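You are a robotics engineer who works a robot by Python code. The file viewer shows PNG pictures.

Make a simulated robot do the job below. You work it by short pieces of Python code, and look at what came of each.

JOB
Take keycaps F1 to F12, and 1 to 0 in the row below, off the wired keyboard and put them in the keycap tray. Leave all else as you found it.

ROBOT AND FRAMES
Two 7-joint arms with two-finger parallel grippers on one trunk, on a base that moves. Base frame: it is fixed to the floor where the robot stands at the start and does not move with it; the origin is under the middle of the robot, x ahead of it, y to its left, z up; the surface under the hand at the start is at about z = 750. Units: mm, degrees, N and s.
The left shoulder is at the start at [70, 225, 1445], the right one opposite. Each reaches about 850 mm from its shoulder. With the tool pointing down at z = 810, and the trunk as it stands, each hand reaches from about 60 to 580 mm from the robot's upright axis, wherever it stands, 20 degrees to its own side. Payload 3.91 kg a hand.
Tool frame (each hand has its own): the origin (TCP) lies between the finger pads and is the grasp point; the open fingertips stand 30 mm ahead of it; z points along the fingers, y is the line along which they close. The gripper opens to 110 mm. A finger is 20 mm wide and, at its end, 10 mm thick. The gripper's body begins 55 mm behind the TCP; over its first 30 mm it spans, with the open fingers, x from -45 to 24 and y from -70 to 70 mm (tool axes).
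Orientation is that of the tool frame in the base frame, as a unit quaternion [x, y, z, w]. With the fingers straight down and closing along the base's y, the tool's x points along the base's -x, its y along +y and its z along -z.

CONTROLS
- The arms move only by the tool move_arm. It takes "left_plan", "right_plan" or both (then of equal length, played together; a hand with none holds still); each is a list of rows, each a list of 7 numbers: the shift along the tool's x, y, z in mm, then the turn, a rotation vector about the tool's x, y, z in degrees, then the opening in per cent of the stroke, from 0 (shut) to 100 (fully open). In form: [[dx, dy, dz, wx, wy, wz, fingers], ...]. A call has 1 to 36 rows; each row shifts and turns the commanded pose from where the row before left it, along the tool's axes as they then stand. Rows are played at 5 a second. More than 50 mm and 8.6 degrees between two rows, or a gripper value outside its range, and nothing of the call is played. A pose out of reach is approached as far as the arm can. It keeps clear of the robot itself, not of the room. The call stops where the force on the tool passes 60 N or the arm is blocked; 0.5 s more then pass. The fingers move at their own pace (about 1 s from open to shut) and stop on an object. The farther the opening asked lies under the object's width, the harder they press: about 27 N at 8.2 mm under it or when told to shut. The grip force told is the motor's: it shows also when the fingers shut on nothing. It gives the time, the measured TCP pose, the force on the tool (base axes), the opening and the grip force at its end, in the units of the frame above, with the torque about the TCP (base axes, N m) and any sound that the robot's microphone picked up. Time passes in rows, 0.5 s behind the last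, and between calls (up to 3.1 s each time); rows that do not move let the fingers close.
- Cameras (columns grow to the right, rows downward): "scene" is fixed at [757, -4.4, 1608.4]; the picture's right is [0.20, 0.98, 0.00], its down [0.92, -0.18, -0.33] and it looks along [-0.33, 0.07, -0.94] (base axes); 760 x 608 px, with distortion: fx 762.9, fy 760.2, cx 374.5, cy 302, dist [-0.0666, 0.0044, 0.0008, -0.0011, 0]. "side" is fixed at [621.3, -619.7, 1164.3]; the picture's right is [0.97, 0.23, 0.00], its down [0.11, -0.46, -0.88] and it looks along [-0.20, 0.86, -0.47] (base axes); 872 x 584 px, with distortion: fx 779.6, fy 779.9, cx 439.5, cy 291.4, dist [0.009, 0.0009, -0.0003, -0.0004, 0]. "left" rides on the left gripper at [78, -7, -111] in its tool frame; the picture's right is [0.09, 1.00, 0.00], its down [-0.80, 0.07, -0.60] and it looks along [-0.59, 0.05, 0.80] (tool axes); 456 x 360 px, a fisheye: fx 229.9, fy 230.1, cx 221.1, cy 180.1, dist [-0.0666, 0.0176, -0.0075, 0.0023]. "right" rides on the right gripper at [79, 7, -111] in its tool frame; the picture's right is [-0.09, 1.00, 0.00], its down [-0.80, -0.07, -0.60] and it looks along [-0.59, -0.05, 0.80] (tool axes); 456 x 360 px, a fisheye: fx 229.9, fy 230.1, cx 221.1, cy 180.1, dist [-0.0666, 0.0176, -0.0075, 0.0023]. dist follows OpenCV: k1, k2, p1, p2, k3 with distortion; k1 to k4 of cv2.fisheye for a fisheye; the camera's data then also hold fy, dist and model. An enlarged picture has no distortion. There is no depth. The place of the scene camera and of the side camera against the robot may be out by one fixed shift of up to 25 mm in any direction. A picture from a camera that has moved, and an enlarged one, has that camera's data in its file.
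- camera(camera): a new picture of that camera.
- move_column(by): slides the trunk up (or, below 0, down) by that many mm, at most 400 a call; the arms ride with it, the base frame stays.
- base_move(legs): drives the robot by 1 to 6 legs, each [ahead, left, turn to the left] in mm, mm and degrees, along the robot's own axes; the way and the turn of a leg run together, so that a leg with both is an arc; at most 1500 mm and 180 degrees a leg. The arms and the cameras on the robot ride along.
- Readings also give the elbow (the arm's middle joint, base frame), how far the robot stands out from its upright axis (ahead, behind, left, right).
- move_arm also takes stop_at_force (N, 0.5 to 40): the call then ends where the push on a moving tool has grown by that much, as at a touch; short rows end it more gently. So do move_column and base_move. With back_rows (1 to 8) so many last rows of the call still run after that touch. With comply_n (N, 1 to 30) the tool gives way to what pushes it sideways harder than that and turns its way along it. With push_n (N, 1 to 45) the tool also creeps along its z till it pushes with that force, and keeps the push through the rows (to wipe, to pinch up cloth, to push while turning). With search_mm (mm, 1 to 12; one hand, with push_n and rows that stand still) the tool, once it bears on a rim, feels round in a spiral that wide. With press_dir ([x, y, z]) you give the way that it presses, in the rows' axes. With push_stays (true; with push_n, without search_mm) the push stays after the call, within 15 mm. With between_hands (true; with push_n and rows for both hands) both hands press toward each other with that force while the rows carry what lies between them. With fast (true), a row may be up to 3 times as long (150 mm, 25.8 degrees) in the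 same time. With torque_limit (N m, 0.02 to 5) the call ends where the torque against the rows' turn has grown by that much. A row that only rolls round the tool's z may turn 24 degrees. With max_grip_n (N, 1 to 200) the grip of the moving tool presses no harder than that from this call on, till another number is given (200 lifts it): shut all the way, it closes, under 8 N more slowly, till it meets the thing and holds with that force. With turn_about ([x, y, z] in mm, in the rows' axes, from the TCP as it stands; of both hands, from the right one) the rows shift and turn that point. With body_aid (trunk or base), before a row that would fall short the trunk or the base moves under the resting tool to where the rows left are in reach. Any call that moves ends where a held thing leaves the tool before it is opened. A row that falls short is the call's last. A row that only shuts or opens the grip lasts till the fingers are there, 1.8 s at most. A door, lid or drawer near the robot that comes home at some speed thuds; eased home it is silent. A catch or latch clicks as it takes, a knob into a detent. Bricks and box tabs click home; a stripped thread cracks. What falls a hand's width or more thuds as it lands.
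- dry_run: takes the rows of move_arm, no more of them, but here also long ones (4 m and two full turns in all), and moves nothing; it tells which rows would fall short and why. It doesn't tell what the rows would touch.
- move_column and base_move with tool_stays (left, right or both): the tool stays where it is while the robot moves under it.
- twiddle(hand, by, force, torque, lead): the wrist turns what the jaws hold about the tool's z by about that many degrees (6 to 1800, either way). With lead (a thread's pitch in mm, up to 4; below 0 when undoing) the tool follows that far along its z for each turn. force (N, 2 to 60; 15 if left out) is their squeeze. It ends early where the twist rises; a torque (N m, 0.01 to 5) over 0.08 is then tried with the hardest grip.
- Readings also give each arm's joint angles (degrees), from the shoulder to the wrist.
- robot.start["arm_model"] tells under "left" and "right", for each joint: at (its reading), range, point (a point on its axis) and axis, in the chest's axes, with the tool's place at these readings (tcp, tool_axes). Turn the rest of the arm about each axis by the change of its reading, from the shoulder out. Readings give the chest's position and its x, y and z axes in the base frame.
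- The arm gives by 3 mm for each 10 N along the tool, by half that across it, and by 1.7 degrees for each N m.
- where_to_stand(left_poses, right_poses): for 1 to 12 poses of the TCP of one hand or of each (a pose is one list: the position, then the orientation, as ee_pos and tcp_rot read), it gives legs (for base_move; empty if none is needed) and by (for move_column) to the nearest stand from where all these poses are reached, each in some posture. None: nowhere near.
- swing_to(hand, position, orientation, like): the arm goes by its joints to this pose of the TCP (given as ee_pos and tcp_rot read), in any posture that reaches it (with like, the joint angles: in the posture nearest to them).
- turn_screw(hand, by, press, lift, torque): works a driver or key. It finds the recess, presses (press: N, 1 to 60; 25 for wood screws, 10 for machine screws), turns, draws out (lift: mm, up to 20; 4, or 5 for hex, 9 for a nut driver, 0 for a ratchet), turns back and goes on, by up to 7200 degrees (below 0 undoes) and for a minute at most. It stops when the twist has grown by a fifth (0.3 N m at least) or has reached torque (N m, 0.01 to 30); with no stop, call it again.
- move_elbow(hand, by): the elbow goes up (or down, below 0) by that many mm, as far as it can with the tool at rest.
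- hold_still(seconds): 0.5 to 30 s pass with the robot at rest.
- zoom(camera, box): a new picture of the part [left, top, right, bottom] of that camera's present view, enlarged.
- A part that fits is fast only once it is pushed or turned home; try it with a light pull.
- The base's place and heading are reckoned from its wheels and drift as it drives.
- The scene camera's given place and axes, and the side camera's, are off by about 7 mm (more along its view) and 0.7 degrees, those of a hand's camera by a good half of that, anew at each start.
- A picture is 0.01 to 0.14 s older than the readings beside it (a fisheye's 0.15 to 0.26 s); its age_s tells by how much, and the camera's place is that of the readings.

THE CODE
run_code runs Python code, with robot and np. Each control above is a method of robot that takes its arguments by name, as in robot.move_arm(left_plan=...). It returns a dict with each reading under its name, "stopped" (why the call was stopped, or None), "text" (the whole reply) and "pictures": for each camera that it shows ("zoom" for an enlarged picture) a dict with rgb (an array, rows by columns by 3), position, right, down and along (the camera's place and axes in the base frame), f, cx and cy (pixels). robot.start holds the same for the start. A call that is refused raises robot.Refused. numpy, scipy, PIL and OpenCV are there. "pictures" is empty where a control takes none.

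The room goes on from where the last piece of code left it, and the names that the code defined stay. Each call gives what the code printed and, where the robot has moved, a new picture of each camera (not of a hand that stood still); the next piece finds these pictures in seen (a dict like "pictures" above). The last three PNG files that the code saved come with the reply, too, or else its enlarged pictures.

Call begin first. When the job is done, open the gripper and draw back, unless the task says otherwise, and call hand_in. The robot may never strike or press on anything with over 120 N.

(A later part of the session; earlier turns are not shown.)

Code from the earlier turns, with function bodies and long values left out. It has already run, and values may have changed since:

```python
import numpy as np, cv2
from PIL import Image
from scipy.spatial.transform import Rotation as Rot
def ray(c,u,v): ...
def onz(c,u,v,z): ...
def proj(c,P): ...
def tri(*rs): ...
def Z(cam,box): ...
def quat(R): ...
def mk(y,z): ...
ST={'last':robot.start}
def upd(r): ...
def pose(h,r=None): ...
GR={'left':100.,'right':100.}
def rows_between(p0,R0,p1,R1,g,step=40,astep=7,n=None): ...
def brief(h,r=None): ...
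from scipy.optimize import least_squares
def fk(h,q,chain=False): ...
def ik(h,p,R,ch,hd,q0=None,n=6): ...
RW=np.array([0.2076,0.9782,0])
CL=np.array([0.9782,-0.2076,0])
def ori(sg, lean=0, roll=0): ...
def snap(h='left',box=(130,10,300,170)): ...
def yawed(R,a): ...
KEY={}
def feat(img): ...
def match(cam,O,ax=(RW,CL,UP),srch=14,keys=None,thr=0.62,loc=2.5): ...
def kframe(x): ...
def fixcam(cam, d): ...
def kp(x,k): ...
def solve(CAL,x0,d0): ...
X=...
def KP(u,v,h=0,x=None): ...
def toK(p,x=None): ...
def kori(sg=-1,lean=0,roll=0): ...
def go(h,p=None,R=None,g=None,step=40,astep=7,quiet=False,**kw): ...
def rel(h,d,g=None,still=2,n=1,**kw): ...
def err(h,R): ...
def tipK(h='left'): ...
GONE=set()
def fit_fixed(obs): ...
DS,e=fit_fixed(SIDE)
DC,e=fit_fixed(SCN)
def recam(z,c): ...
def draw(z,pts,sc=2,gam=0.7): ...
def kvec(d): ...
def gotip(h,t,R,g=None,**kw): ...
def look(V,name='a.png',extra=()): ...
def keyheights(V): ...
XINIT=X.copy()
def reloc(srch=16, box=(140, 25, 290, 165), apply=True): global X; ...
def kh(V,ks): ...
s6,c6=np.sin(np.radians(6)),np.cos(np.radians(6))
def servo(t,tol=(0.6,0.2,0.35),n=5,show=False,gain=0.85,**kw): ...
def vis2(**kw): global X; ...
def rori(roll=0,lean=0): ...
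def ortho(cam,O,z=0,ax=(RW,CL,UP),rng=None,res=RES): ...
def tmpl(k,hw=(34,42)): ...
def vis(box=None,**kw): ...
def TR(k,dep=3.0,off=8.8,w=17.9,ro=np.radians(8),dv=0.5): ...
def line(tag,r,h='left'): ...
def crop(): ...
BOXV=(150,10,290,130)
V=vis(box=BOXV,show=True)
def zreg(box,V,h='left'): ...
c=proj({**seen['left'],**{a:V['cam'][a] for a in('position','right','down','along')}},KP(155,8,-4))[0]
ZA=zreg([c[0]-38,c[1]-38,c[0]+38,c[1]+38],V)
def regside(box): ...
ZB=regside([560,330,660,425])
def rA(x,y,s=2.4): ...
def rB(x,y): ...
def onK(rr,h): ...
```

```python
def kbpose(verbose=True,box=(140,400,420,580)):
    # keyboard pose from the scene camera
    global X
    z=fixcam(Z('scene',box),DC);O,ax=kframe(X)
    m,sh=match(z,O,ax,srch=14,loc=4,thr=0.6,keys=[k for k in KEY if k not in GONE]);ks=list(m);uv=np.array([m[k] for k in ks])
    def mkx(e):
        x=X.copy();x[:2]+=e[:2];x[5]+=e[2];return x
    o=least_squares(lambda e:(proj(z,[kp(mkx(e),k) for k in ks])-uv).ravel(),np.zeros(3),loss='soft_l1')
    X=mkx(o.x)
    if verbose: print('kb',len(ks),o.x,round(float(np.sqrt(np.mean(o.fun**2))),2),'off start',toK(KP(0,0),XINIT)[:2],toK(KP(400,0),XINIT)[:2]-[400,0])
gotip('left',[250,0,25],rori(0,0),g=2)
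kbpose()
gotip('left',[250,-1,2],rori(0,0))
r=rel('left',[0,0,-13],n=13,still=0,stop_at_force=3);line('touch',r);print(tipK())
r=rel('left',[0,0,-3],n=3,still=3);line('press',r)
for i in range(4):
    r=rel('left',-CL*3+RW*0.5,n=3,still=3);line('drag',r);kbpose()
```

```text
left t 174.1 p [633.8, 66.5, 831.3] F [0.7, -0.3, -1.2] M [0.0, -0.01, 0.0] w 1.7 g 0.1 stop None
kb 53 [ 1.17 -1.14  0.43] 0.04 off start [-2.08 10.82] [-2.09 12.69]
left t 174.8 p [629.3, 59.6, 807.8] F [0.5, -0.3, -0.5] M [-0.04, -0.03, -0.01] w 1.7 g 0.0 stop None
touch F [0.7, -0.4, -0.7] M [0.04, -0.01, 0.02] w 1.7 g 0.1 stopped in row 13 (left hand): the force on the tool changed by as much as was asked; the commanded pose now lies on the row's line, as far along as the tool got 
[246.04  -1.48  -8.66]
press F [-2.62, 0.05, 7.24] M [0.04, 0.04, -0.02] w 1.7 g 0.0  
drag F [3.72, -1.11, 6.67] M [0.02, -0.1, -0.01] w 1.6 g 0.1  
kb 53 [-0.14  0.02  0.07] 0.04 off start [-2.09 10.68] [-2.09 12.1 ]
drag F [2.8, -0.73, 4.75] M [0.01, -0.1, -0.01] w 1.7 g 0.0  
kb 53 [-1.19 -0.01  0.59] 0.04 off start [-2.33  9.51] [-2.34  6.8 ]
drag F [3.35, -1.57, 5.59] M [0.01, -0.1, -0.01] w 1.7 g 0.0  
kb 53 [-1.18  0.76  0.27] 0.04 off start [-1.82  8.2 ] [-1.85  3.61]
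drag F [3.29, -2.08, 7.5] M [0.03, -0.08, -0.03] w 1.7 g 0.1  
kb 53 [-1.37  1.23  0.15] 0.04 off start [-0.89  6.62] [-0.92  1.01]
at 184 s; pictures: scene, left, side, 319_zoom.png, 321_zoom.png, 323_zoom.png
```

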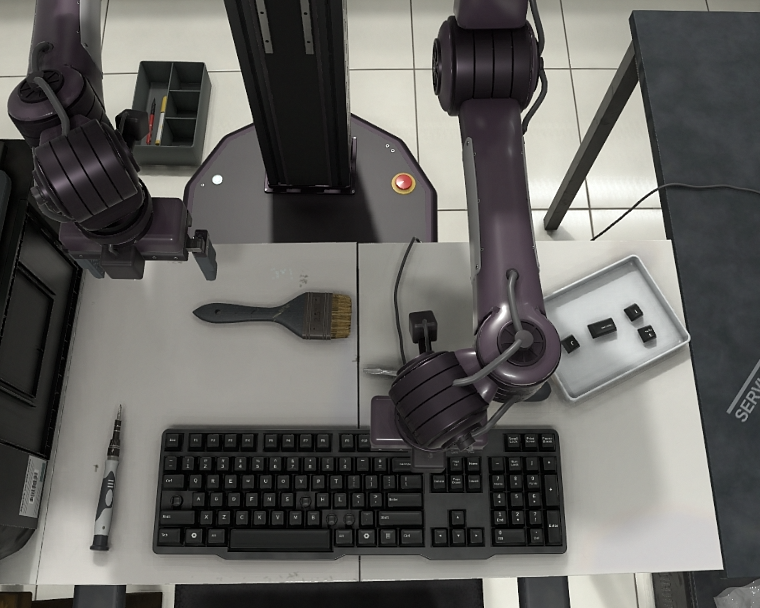

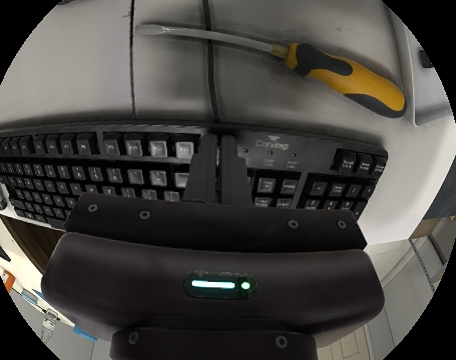

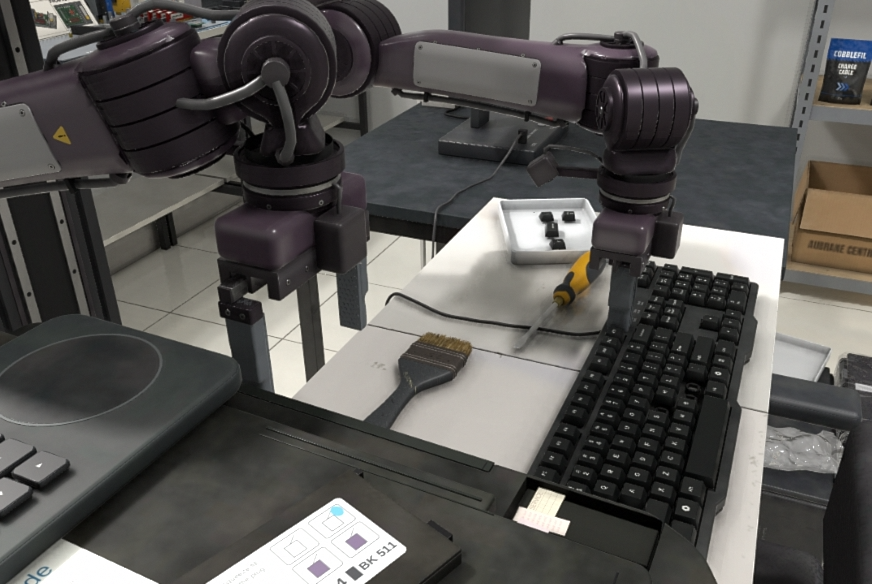

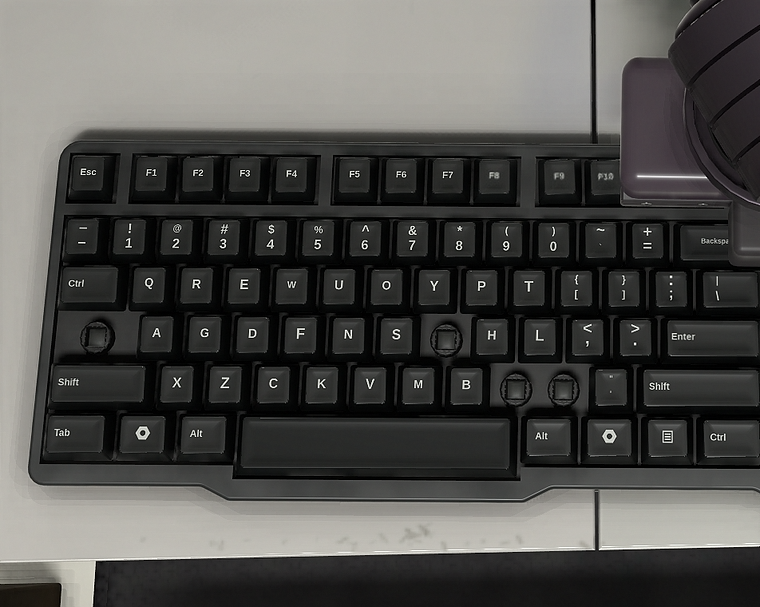

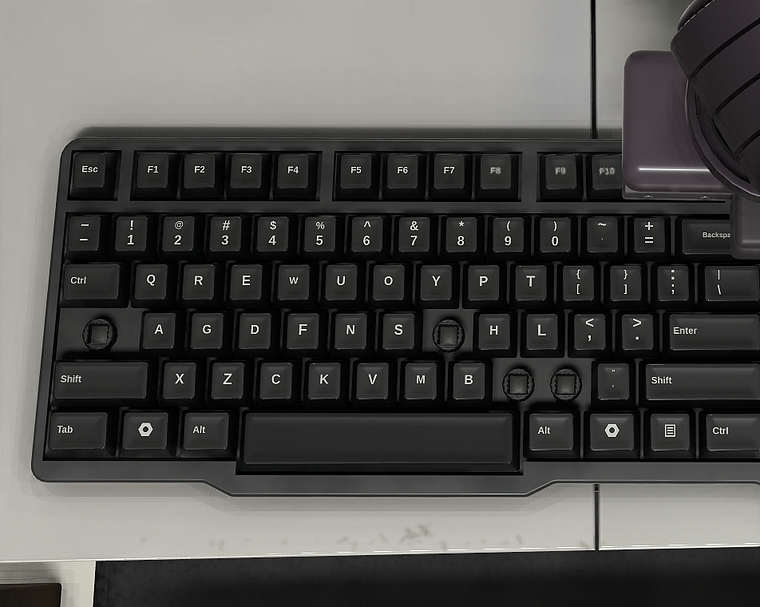

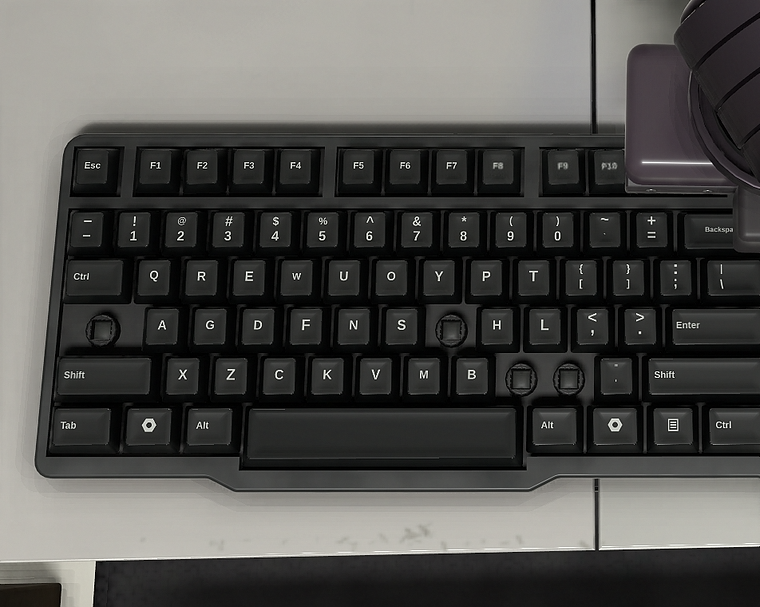

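```python
for i in range(2):
    r=rel('left',-CL*3,n=3,still=3);line('drag',r);kbpose()
rel('left',[0,0,25],n=5,still=0);kbpose()
BOXC=(140,25,290,165)
RF=kori(-1,6,0);u,v=KEY['F8']
gotip('left',[u+20,v,35],RF,g=18);gotip('left',[u+2,v,10],RF);rel('left',[0,0,0],still=3)
w=ST['last']['left_gripper_width'];print(w)
T=np.array([u+2,v+10.0-w/2*c6,-3.6-w/2*s6]);print(T)
V=servo(T+[0,0,8],tol=(1,0.3,0.6),box=BOXC,show=True)
r=rel('left',kvec(T-V['tip']),n=8,still=3);line('down',r);V=vis(box=BOXC,show=True);print(kh(V,['F8','8','9','F7']))
look(V)
```

```text
drag F [1.82, -0.74, 5.39] M [0.02, -0.08, -0.02] w 1.7 g 0.1  
kb 53 [-1.56  0.86  0.55] 0.05 off start [-0.35  4.92] [-0.46 -4.54]
drag F [3.06, -0.68, 5.49] M [0.03, -0.12, -0.01] w 1.8 g 0.0  
kb 53 [-0.85  0.03  0.39] 0.05 off start [-0.49  4.09] [-0.68 -8.1 ]
kb 53 [-0.1  -0.01  0.05] 0.04 off start [-0.52  3.99] [-0.72 -8.51]
left t 191.6 p [595.3, -23.1, 839.9] F [-0.1, -0.4, 0.2] M [0.0, -0.03, 0.01] w 20.0 g 0.1 stop None
left t 192.3 p [594.1, -40.8, 814.3] F [0.3, 0.3, 0.8] M [-0.02, 0.01, 0.01] w 20.0 g 0.1 stop None
20.0
[140.25  -2.32  -4.65]
  servo [141.13  -0.76  10.3 ] 20 0.15
  servo [139.15  -2.14   4.14] 19 0.13
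  servo [139.29  -3.41   3.37] 18 0.13
  servo [140.23  -1.66   3.96] 19 0.13
  servo [141.21  -2.95   3.14] 19 0.14
down F [0.81, 1.4, 0.73] M [0.05, 0.0, 0.02] w 20.1 g 0.1  ['heard: pop']
vis [141.63  -3.06  -4.07] e [-0.32  1.23  0.08  0.1  -0.01 -0.33] 18 0.49
{'F8': 0.02, '8': -0.09, '9': -0.95, 'F7': 0.04}
at 200 s; pictures: scene, left, side, a.png
```

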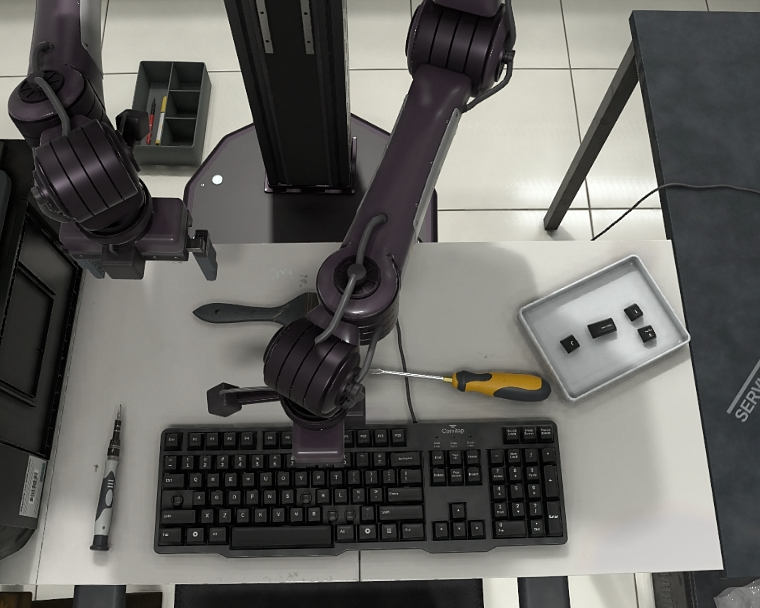

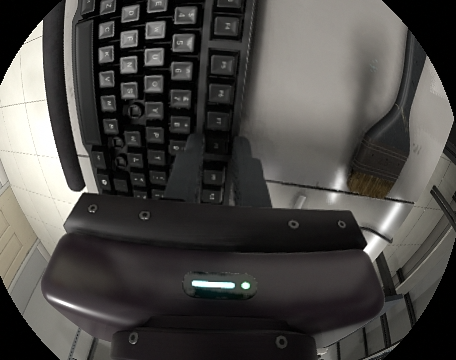

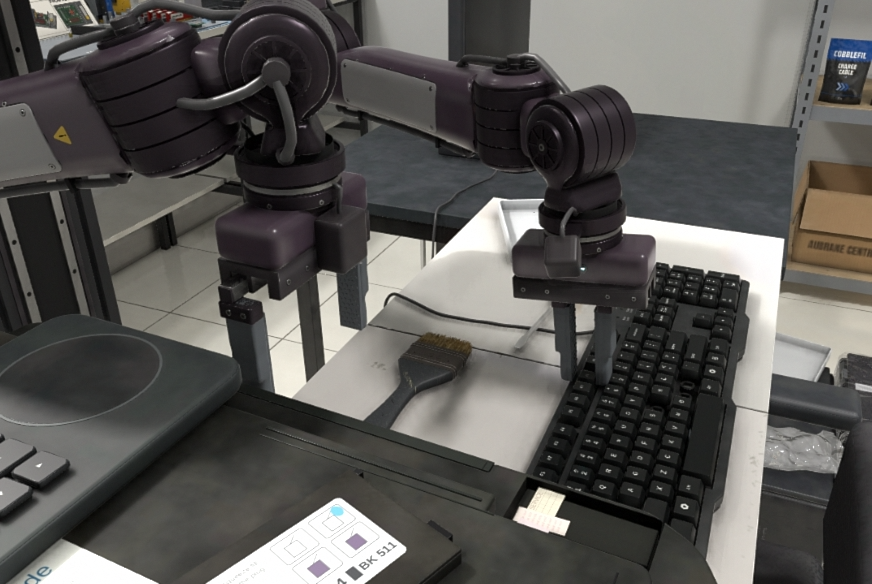

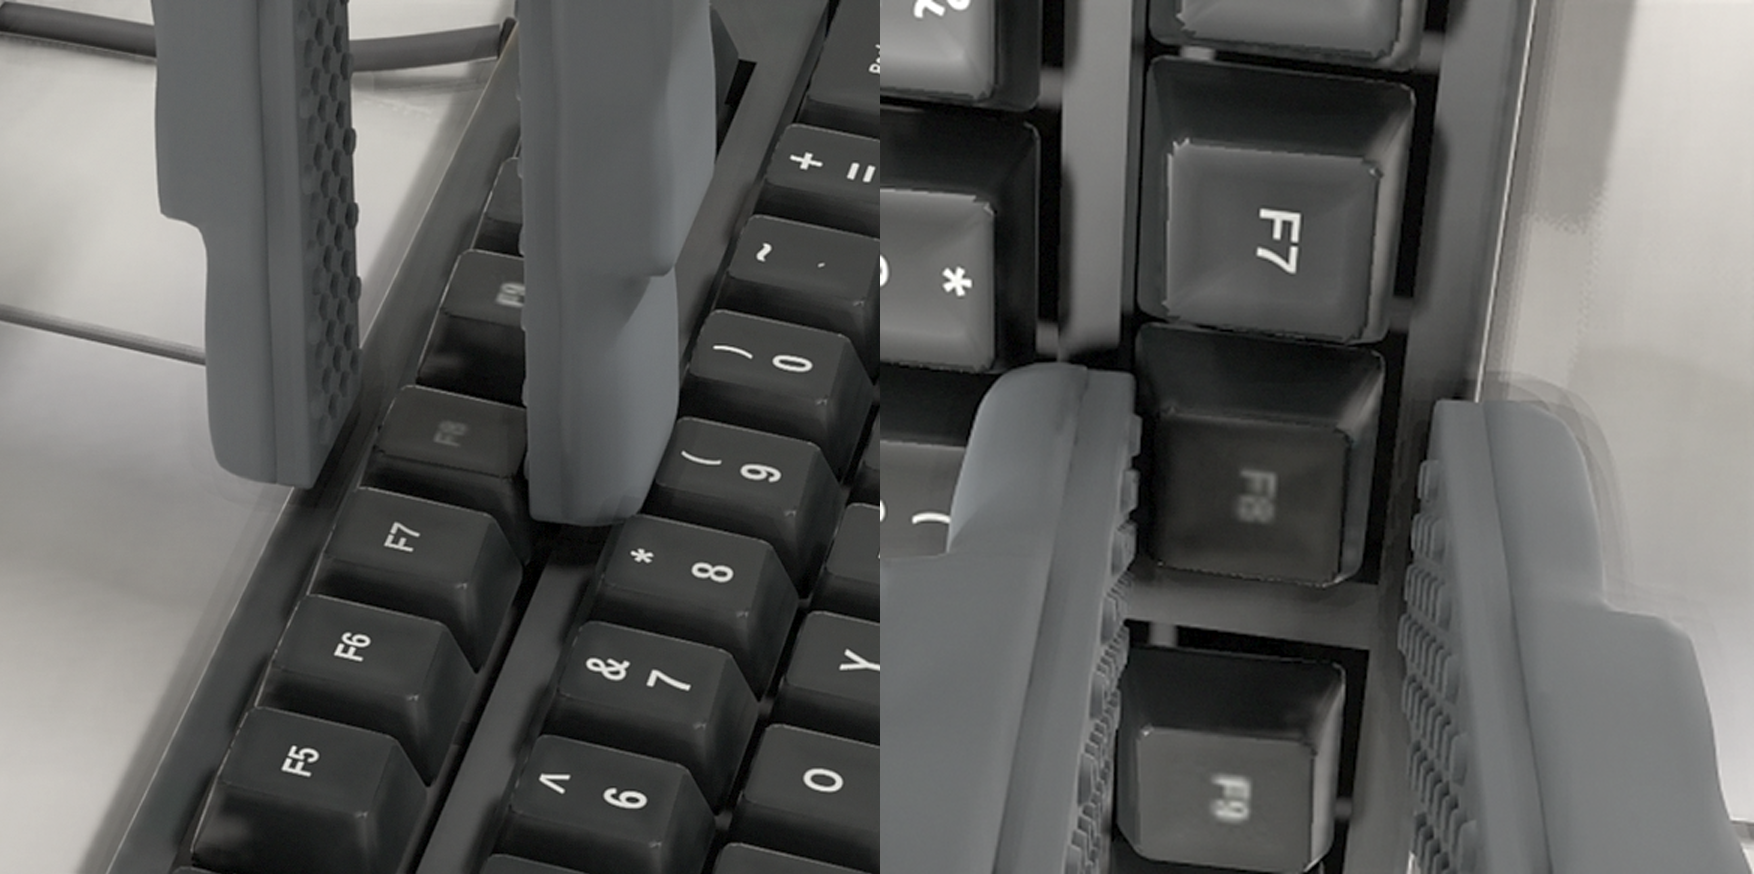

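```python
print(ST['last']['text'][-400:])
def resid(V):
    out={}
    for k,uv in V['m'].items():
        q=onK(ray(V['cam'],*uv),0);out[k]=tuple(np.round(q[:2]-KEY[k],2).tolist())
    return out
print(resid(V))
r=rel('left',[0,0,8],n=8,still=3);line('up',r);V=vis(box=BOXC,show=True);print(resid(V))
r=rel('left',kvec([0,-14,6]),n=3,still=3);line('up',r);V=vis(box=BOXC,show=True);print(resid(V))
a=draw(Z('side',[575,360,665,440]),[],1.5,0.6);b=draw(Z('left',[160,90,240,170]),[],874/456,0.6)
Image.fromarray(np.hstack([a[:874,210:1090],b[:874]])).save('a.png')
```

```text
5.1, 118.7, -19.1, -108.0, 32.4]
right_elbow: [53.9, -219.8, 982.9]
left joints allow a turn about the tool's z of: [360.0, -90.0]
trunk travel left (down, up): [-775.0, 165.0]
robot x, y, heading: [71.9, -16.0, -11.3]
stands out: [566.0, 265.0, 282.0, 282.0]
chest position: [75.6, -13.7, 1280.8]
chest axes: [[0.9794, -0.2019, -0.0028], [0.2019, 0.9794, -0.0002], [0.0027, -0.0004, 1.0]]
heard: pop
{'F4': (0.01, -0.02), 'F5': (-0.01, -0.03), 'F6': (0.0, -0.05), 'F7': (0.02, -0.08), 'F8': (0.01, -0.1), '5': (-0.0, 0.04), '6': (0.0, 0.02), '7': (0.0, 0.0), '8': (-0.04, -0.06), '9': (-0.53, 0.66), 'W': (0.0, 0.1), 'U': (-0.02, 0.07), 'O': (-0.04, 0.01), 'Y': (-0.04, -0.01), 'P': (-0.02, -0.02), 'T': (0.01, -0.01), 'H': (-0.03, 0.01), 'L': (-0.02, 0.0)}
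up F [0.13, -0.28, -0.17] M [-0.02, 0.0, 0.0] w 19.9 g 0.2  
vis [141.7   -3.77   3.02] e [-1.3   2.98  0.29  0.11  0.   -0.21] 19 0.38
{'F4': (0.03, -0.04), 'F5': (-0.01, -0.05), 'F6': (-0.0, -0.07), 'F7': (0.01, -0.11), 'F8': (0.01, -0.12), '5': (0.01, 0.02), '6': (0.01, 0.0), '7': (0.01, -0.04), '8': (0.02, -0.04), '9': (-0.44, 0.47), 'W': (0.01, 0.11), 'U': (-0.01, 0.08), 'O': (-0.02, 0.01), 'Y': (-0.02, -0.02), 'P': (-0.01, -0.04), 'T': (-0.01, -0.05), 'S': (-0.04, 0.03), 'H': (-0.01, 0.0), 'L': (-0.01, -0.02)}
up F [-0.3, 0.0, -0.02] M [0.01, 0.02, -0.02] w 19.9 g 0.1  
vis [141.62 -17.02   9.34] e [-0.65  1.79  0.89  0.06 -0.   -0.31] 15 0.39
{'F4': (0.02, -0.02), 'F5': (0.02, -0.04), 'F6': (0.02, -0.06), 'F7': (0.03, -0.1), '5': (0.02, 0.05), '6': (0.02, 0.02), '7': (0.02, -0.02), '8': (0.04, -0.05), '9': (-0.4, 0.45), '0': (0.03, -0.12), 'U': (-0.0, 0.06), 'O': (-0.01, 0.01), 'Y': (-0.02, -0.03), 'P': (-0.01, -0.05), 'T': (-0.01, -0.06)}
at 203 s; pictures: scene, left, side, a.png
```

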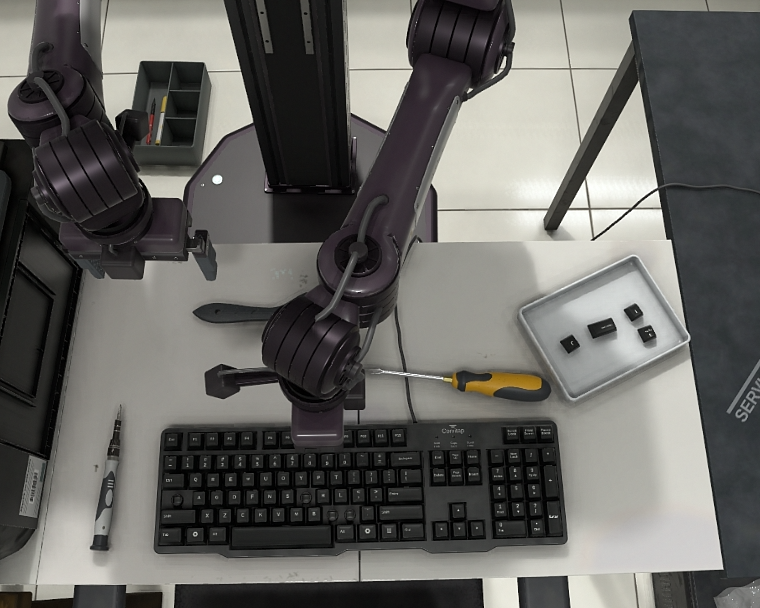

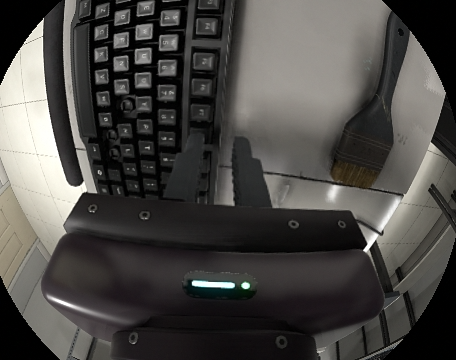

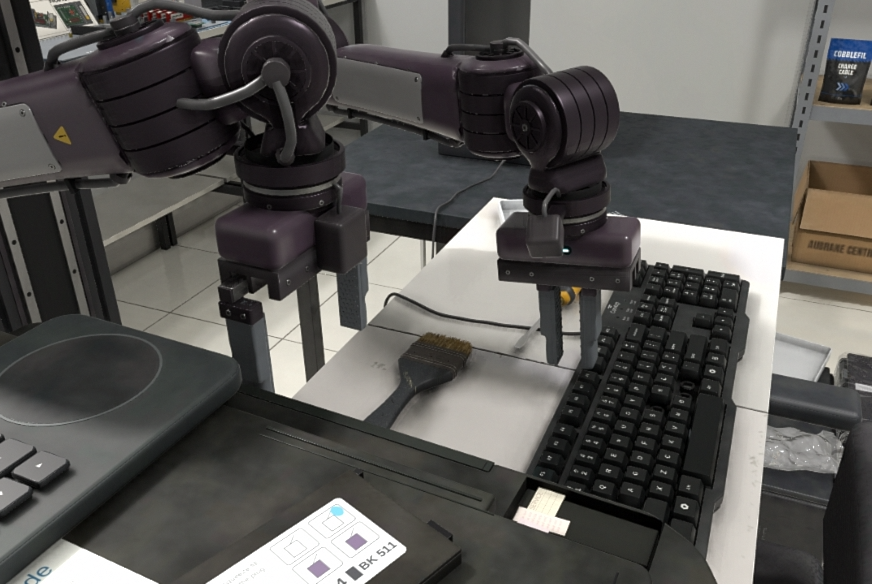

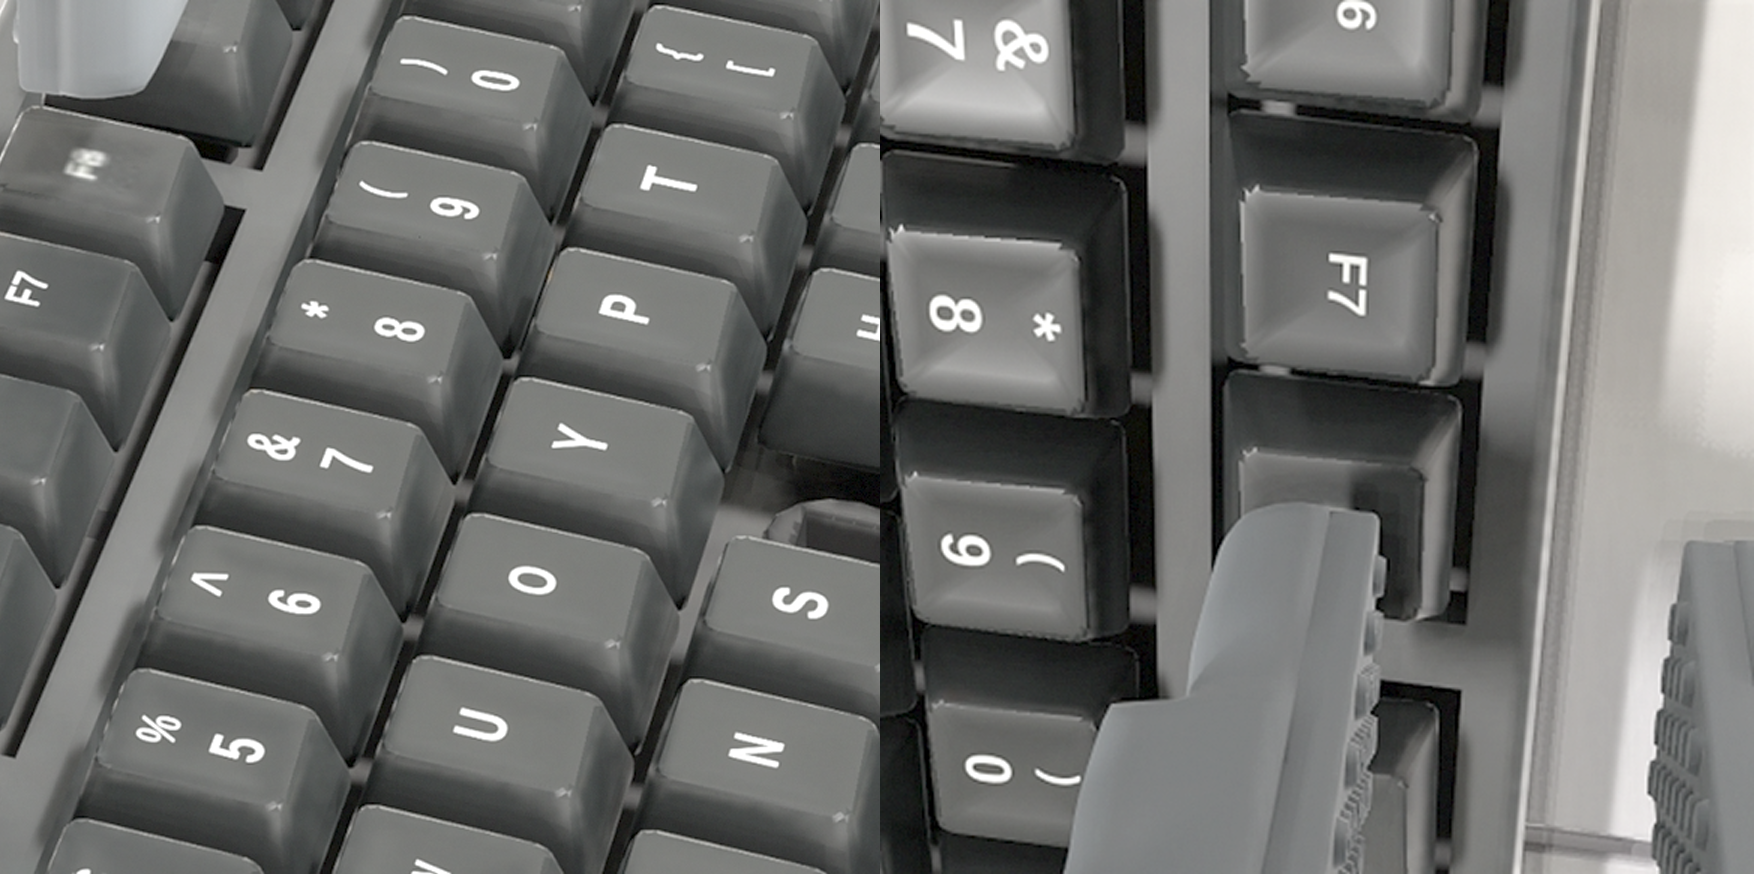

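```python
SND=[]
def upd(r):
    ST['last']=r
    for l in r['text'].split('\n'):
        if l.startswith('heard'): SND.append((r['time'],l));print('   >>',r['time'],l)
    return r
def line(tag,r,h='left'):
    print(tag,'F',r.get(h+'_mean force',r[h+'_ft_force']),'M',r[h+'_moment'],'w',r[h+'_gripper_width'],'g',r[h+'_grasp_force'],r['stopped'] or '',[l for l in r['text'].split('\n') if 'reach' in l] or '')
rel('left',[0,0,25],n=2,still=0);kbpose()
u,v=KEY['9'];RR=rori(0,4)
gotip('left',[u,v,35],RR,g=17.3);gotip('left',[u,v-1.5,10],RR);rel('left',[0,0,0],still=3)
T=np.array([u-0.3,v-1.0,-2.3])
V=servo(T+[0,0,6],tol=(0.35,0.8,0.7),show=True,gain=0.7);print(resid(V))
r=rel('left',kvec(T-V['tip']),n=6,still=3);line('down',r);V=vis(show=True);print(resid(V))
look(V)
```

```text
kb 53 [ 1.34 -1.59  0.25] 0.17 off start [-1.81  5.62] [-2.06 -8.63]
left t 207.3 p [620.4, -42.8, 839.9] F [0.9, -0.1, 0.2] M [-0.02, 0.0, 0.0] w 19.9 g 0.0 stop None
left t 208.4 p [618.2, -43.5, 815.1] F [0.7, 0.0, -0.7] M [0.0, 0.01, 0.02] w 19.9 g 0.2 stop None
  servo [142.05  21.43  10.9 ] 21 0.31
  servo [142.96  22.31   5.87] 20 0.16
  servo [143.44  20.83   4.68] 22 0.31
  servo [143.67  21.85   3.84] 21 0.31
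{'F6': (0.12, -0.02), 'F7': (0.08, -0.07), 'F8': (0.02, -0.08), 'F9': (-0.06, -0.1), 'F10': (-0.03, -0.08), 'F11': (-0.01, -0.09), '7': (0.07, -0.0), '9': (-0.35, 0.43), '-': (-0.03, 0.03), '=': (0.0, -0.02), 'O': (0.05, -0.02), 'P': (0.0, -0.05), 'T': (-0.01, -0.04), ']': (0.01, 0.07), ';': (0.05, 0.04), 'N': (0.06, 0.03), 'S': (0.02, 0.03), 'H': (-0.03, -0.01), 'L': (-0.02, 0.04), '.': (-0.0, 0.11), 'V': (-0.01, 0.06)}
   >> 214.5 heard: click, click
down F [-0.05, 0.42, 1.61] M [0.02, 0.03, -0.03] w 19.9 g 0.0  
vis [143.39  22.82  -2.44] e [-1.18 -2.13  1.03 -0.03  0.17  0.03] 18 0.34
{'F6': (0.09, -0.01), 'F7': (0.06, -0.04), 'F8': (0.01, -0.07), 'F9': (-0.05, -0.16), 'F10': (-0.02, -0.06), '7': (0.05, -0.0), '9': (-0.35, 0.4), '-': (0.01, 0.03), '=': (0.02, -0.05), 'O': (0.05, -0.01), 'P': (-0.01, -0.05), 'T': (-0.01, -0.03), ']': (0.03, 0.03), ';': (0.08, 0.02), 'S': (0.03, 0.06), 'H': (-0.02, -0.0), 'L': (-0.02, 0.07), '.': (0.03, 0.12)}
at 215 s; pictures: scene, left, side, a.png
```

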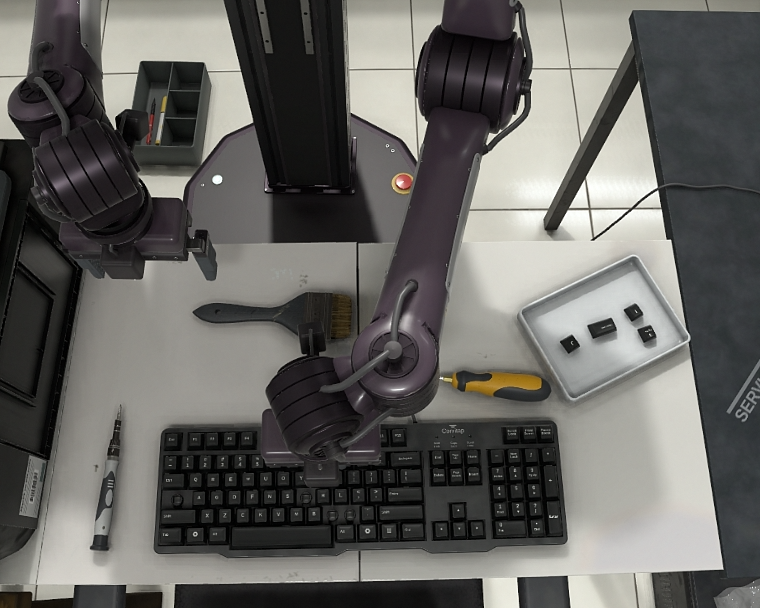

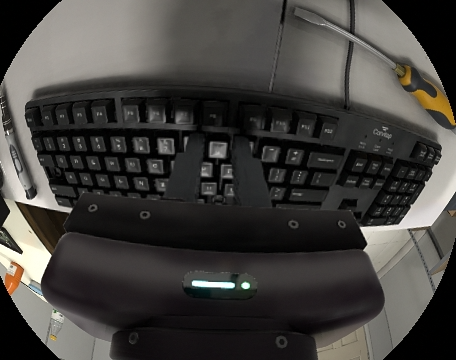

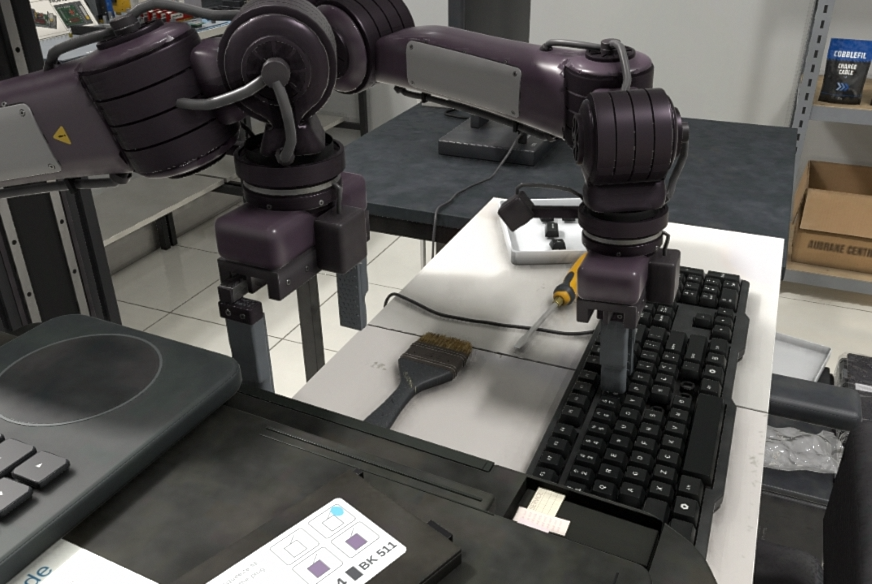

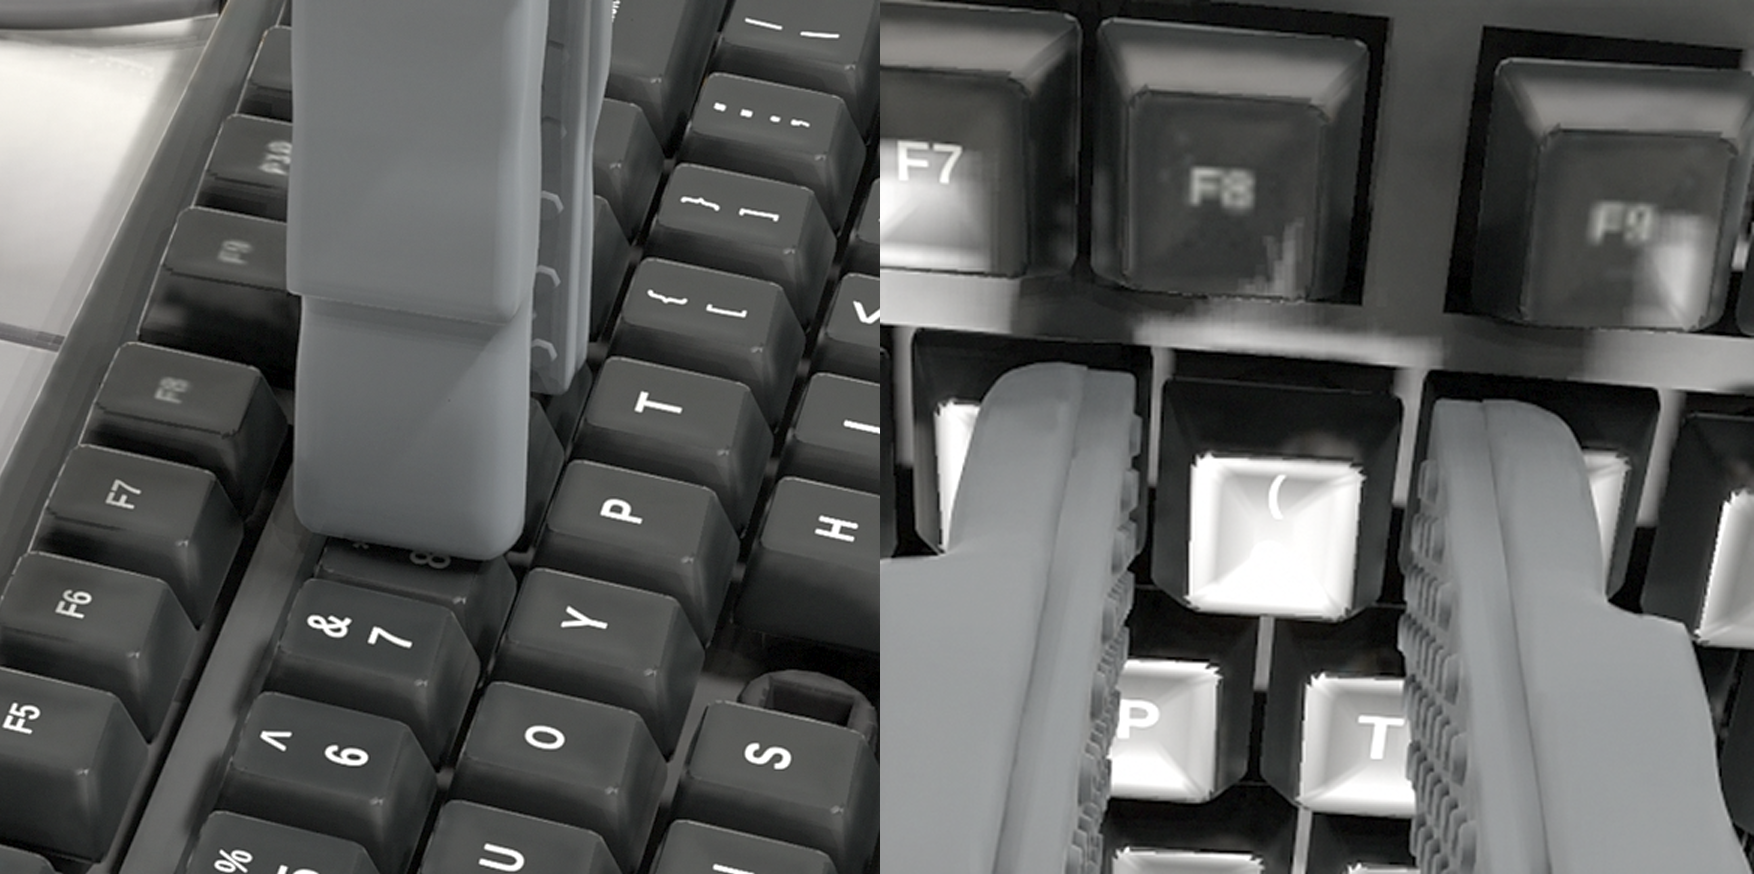

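```python
ims=[crop()]
r=rel('left',[0,0,0],g=12.4,still=3);line('close',r);ims.append(crop());V=vis(show=True);print(resid(V).get('9'))
for i in range(2):
    r=rel('left',[0,0,3],n=2,still=1);line(i,r);ims.append(crop());V=vis(show=True);print(resid(V).get('9'))
Image.fromarray(np.vstack([np.hstack(ims[:2]),np.hstack(ims[2:4])])).save('a.png')
```

```text
>> 220.3 heard: click, click, click, click
close F [0.05, -0.13, 1.67] M [0.02, 0.03, -0.01] w 13.1 g 0.1  
vis [142.84  22.46  -2.31] e [-0.55 -0.7   0.11 -0.01  0.22 -0.06] 17 0.95
(1.15, -1.25)
0 F [-0.6, -0.8, 1.8] M [0.03, 0.0, 0.04] w 13.1 g 0.0  
vis [142.85  22.52  -0.28] e [-1.37 -1.81 -0.45 -0.04  0.19  0.11] 16 0.73
(1.17, -0.03)
1 F [-0.2, -0.3, -0.5] M [0.02, -0.03, -0.02] w 13.1 g 0.0  
vis [143.16  22.47   2.56] e [ 0.24 -1.71  0.19  0.04  0.21 -0.03] 18 0.33
(0.5, 0.18)
at 222 s; pictures: scene, left, side, a.png
```

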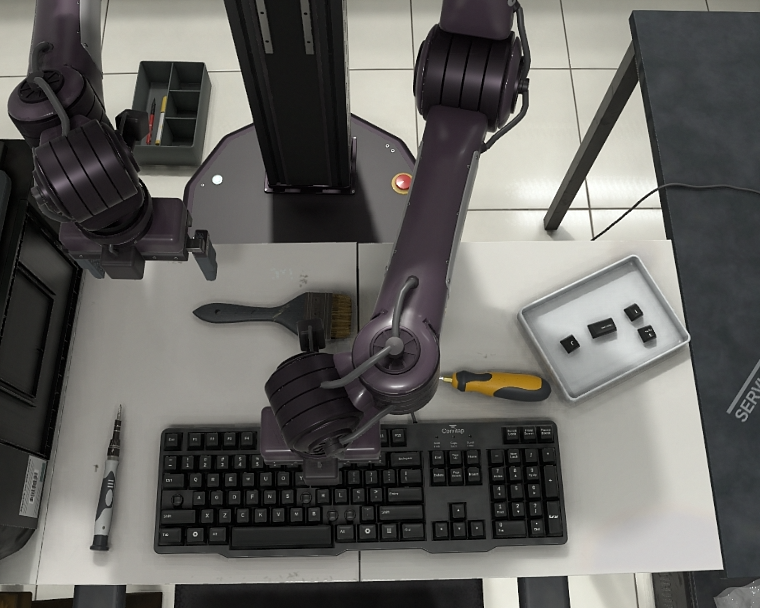

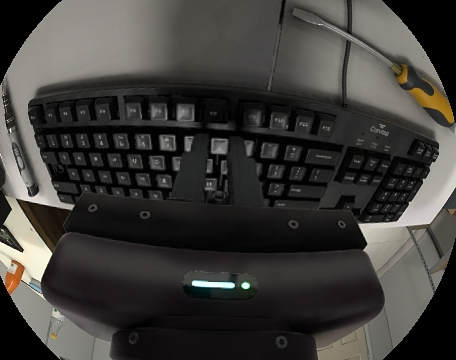

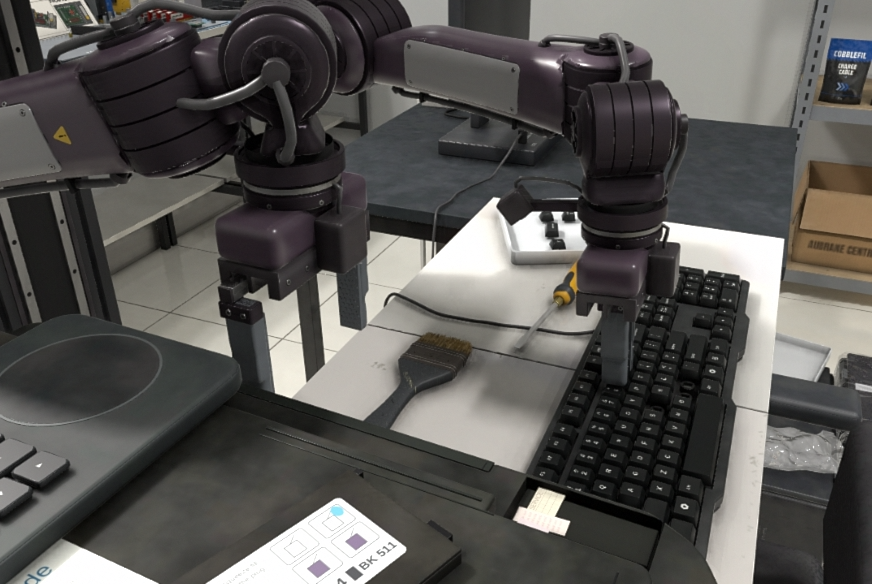

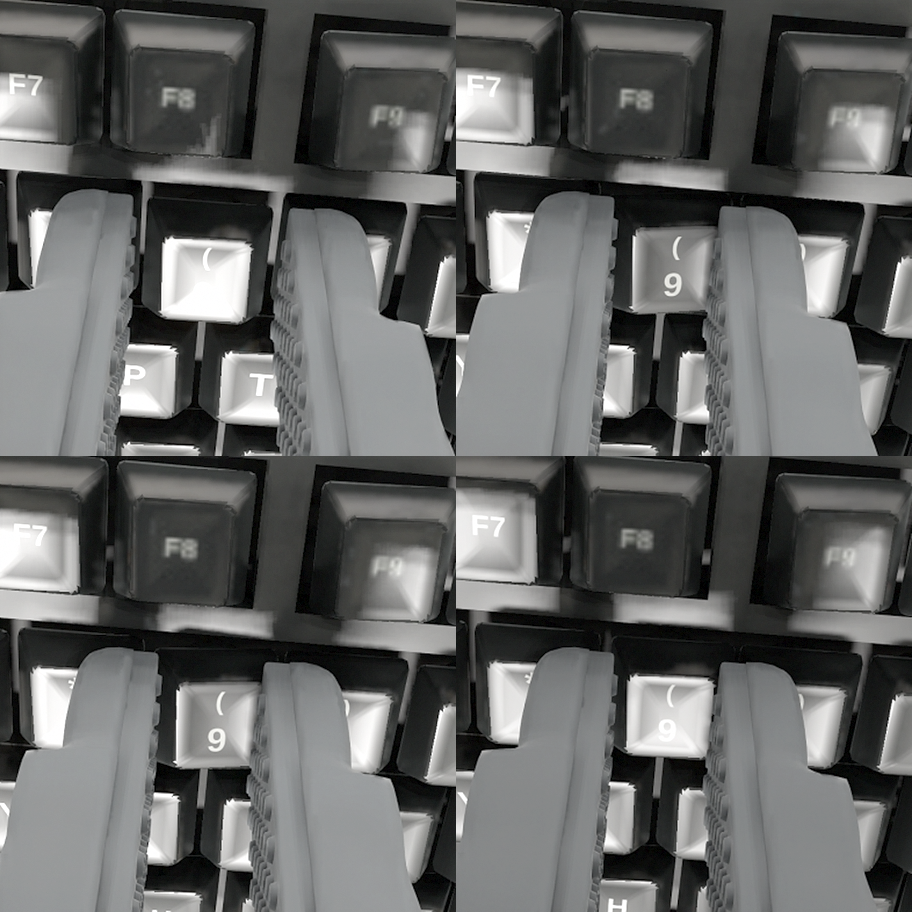

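```python
rel('left',[0,0,2],g=17.3,still=4)
T=np.array([u,v-1.0,-2.9])
V=servo(T+[0,0,6],tol=(0.35,0.8,0.7),show=True,gain=0.7);print(resid(V).get('9'))
r=rel('left',kvec(T-V['tip']),n=6,still=3);line('down',r);V=vis(show=True);print(resid(V).get('9'));ims=[crop()]
GR['left']=0
r=upd(robot.move_arm(left_plan=[[0,0,0,0,0,0,0]],max_grip_n=1));line('close',r);ims.append(crop());V=vis(show=True);print(resid(V).get('9'))
r=rel('left',[0,0,5],n=2,still=0);line('lift',r);ims.append(crop());V=vis(show=True);print(resid(V).get('9'))
r=rel('left',[0,0,0],still=3);line('wait',r);ims.append(crop());V=vis(show=True);print(resid(V).get('9'))
Image.fromarray(np.vstack([np.hstack(ims[:2]),np.hstack(ims[2:4])])).save('a.png')
```

```text
servo [143.08  22.24   6.28] 22 0.3
  servo [143.76  21.58   3.81] 19 0.15
  servo [143.67  21.67   3.01] 20 0.31
(0.49, 0.17)
   >> 227.4 heard: click, click
down F [-0.05, 0.17, 1.57] M [-0.05, 0.01, -0.01] w 19.2 g 0.0  
vis [142.91  21.81  -2.68] e [-1.44 -2.09  1.05 -0.04  0.3  -0.07] 16 0.18
None
   >> 229.2 heard: pop, pop, click, click, click, click
close F [-0.22, -0.79, 2.84] M [-0.08, 0.06, 0.0] w 2.3 g 1.1  
vis [141.71  21.55  -2.11] e [-0.88 -1.11  0.29 -0.02  0.31  0.04] 18 0.27
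None
   >> 230.9 heard: click
lift F [-0.4, -0.7, 0.1] M [0.02, 0.0, -0.04] w 1.3 g 0.0  
vis [143.64  21.43   1.02] e [-2.75 -2.57  0.37 -0.03  0.2  -0.05] 20 0.28
None
wait F [-0.19, 0.06, -0.18] M [0.0, 0.01, -0.03] w 0.3 g 0.1  
vis [143.4   21.52   1.29] e [-2.89 -2.35  0.24 -0.02  0.21 -0.04] 19 0.29
None
at 232 s; pictures: scene, left, side, a.png
```

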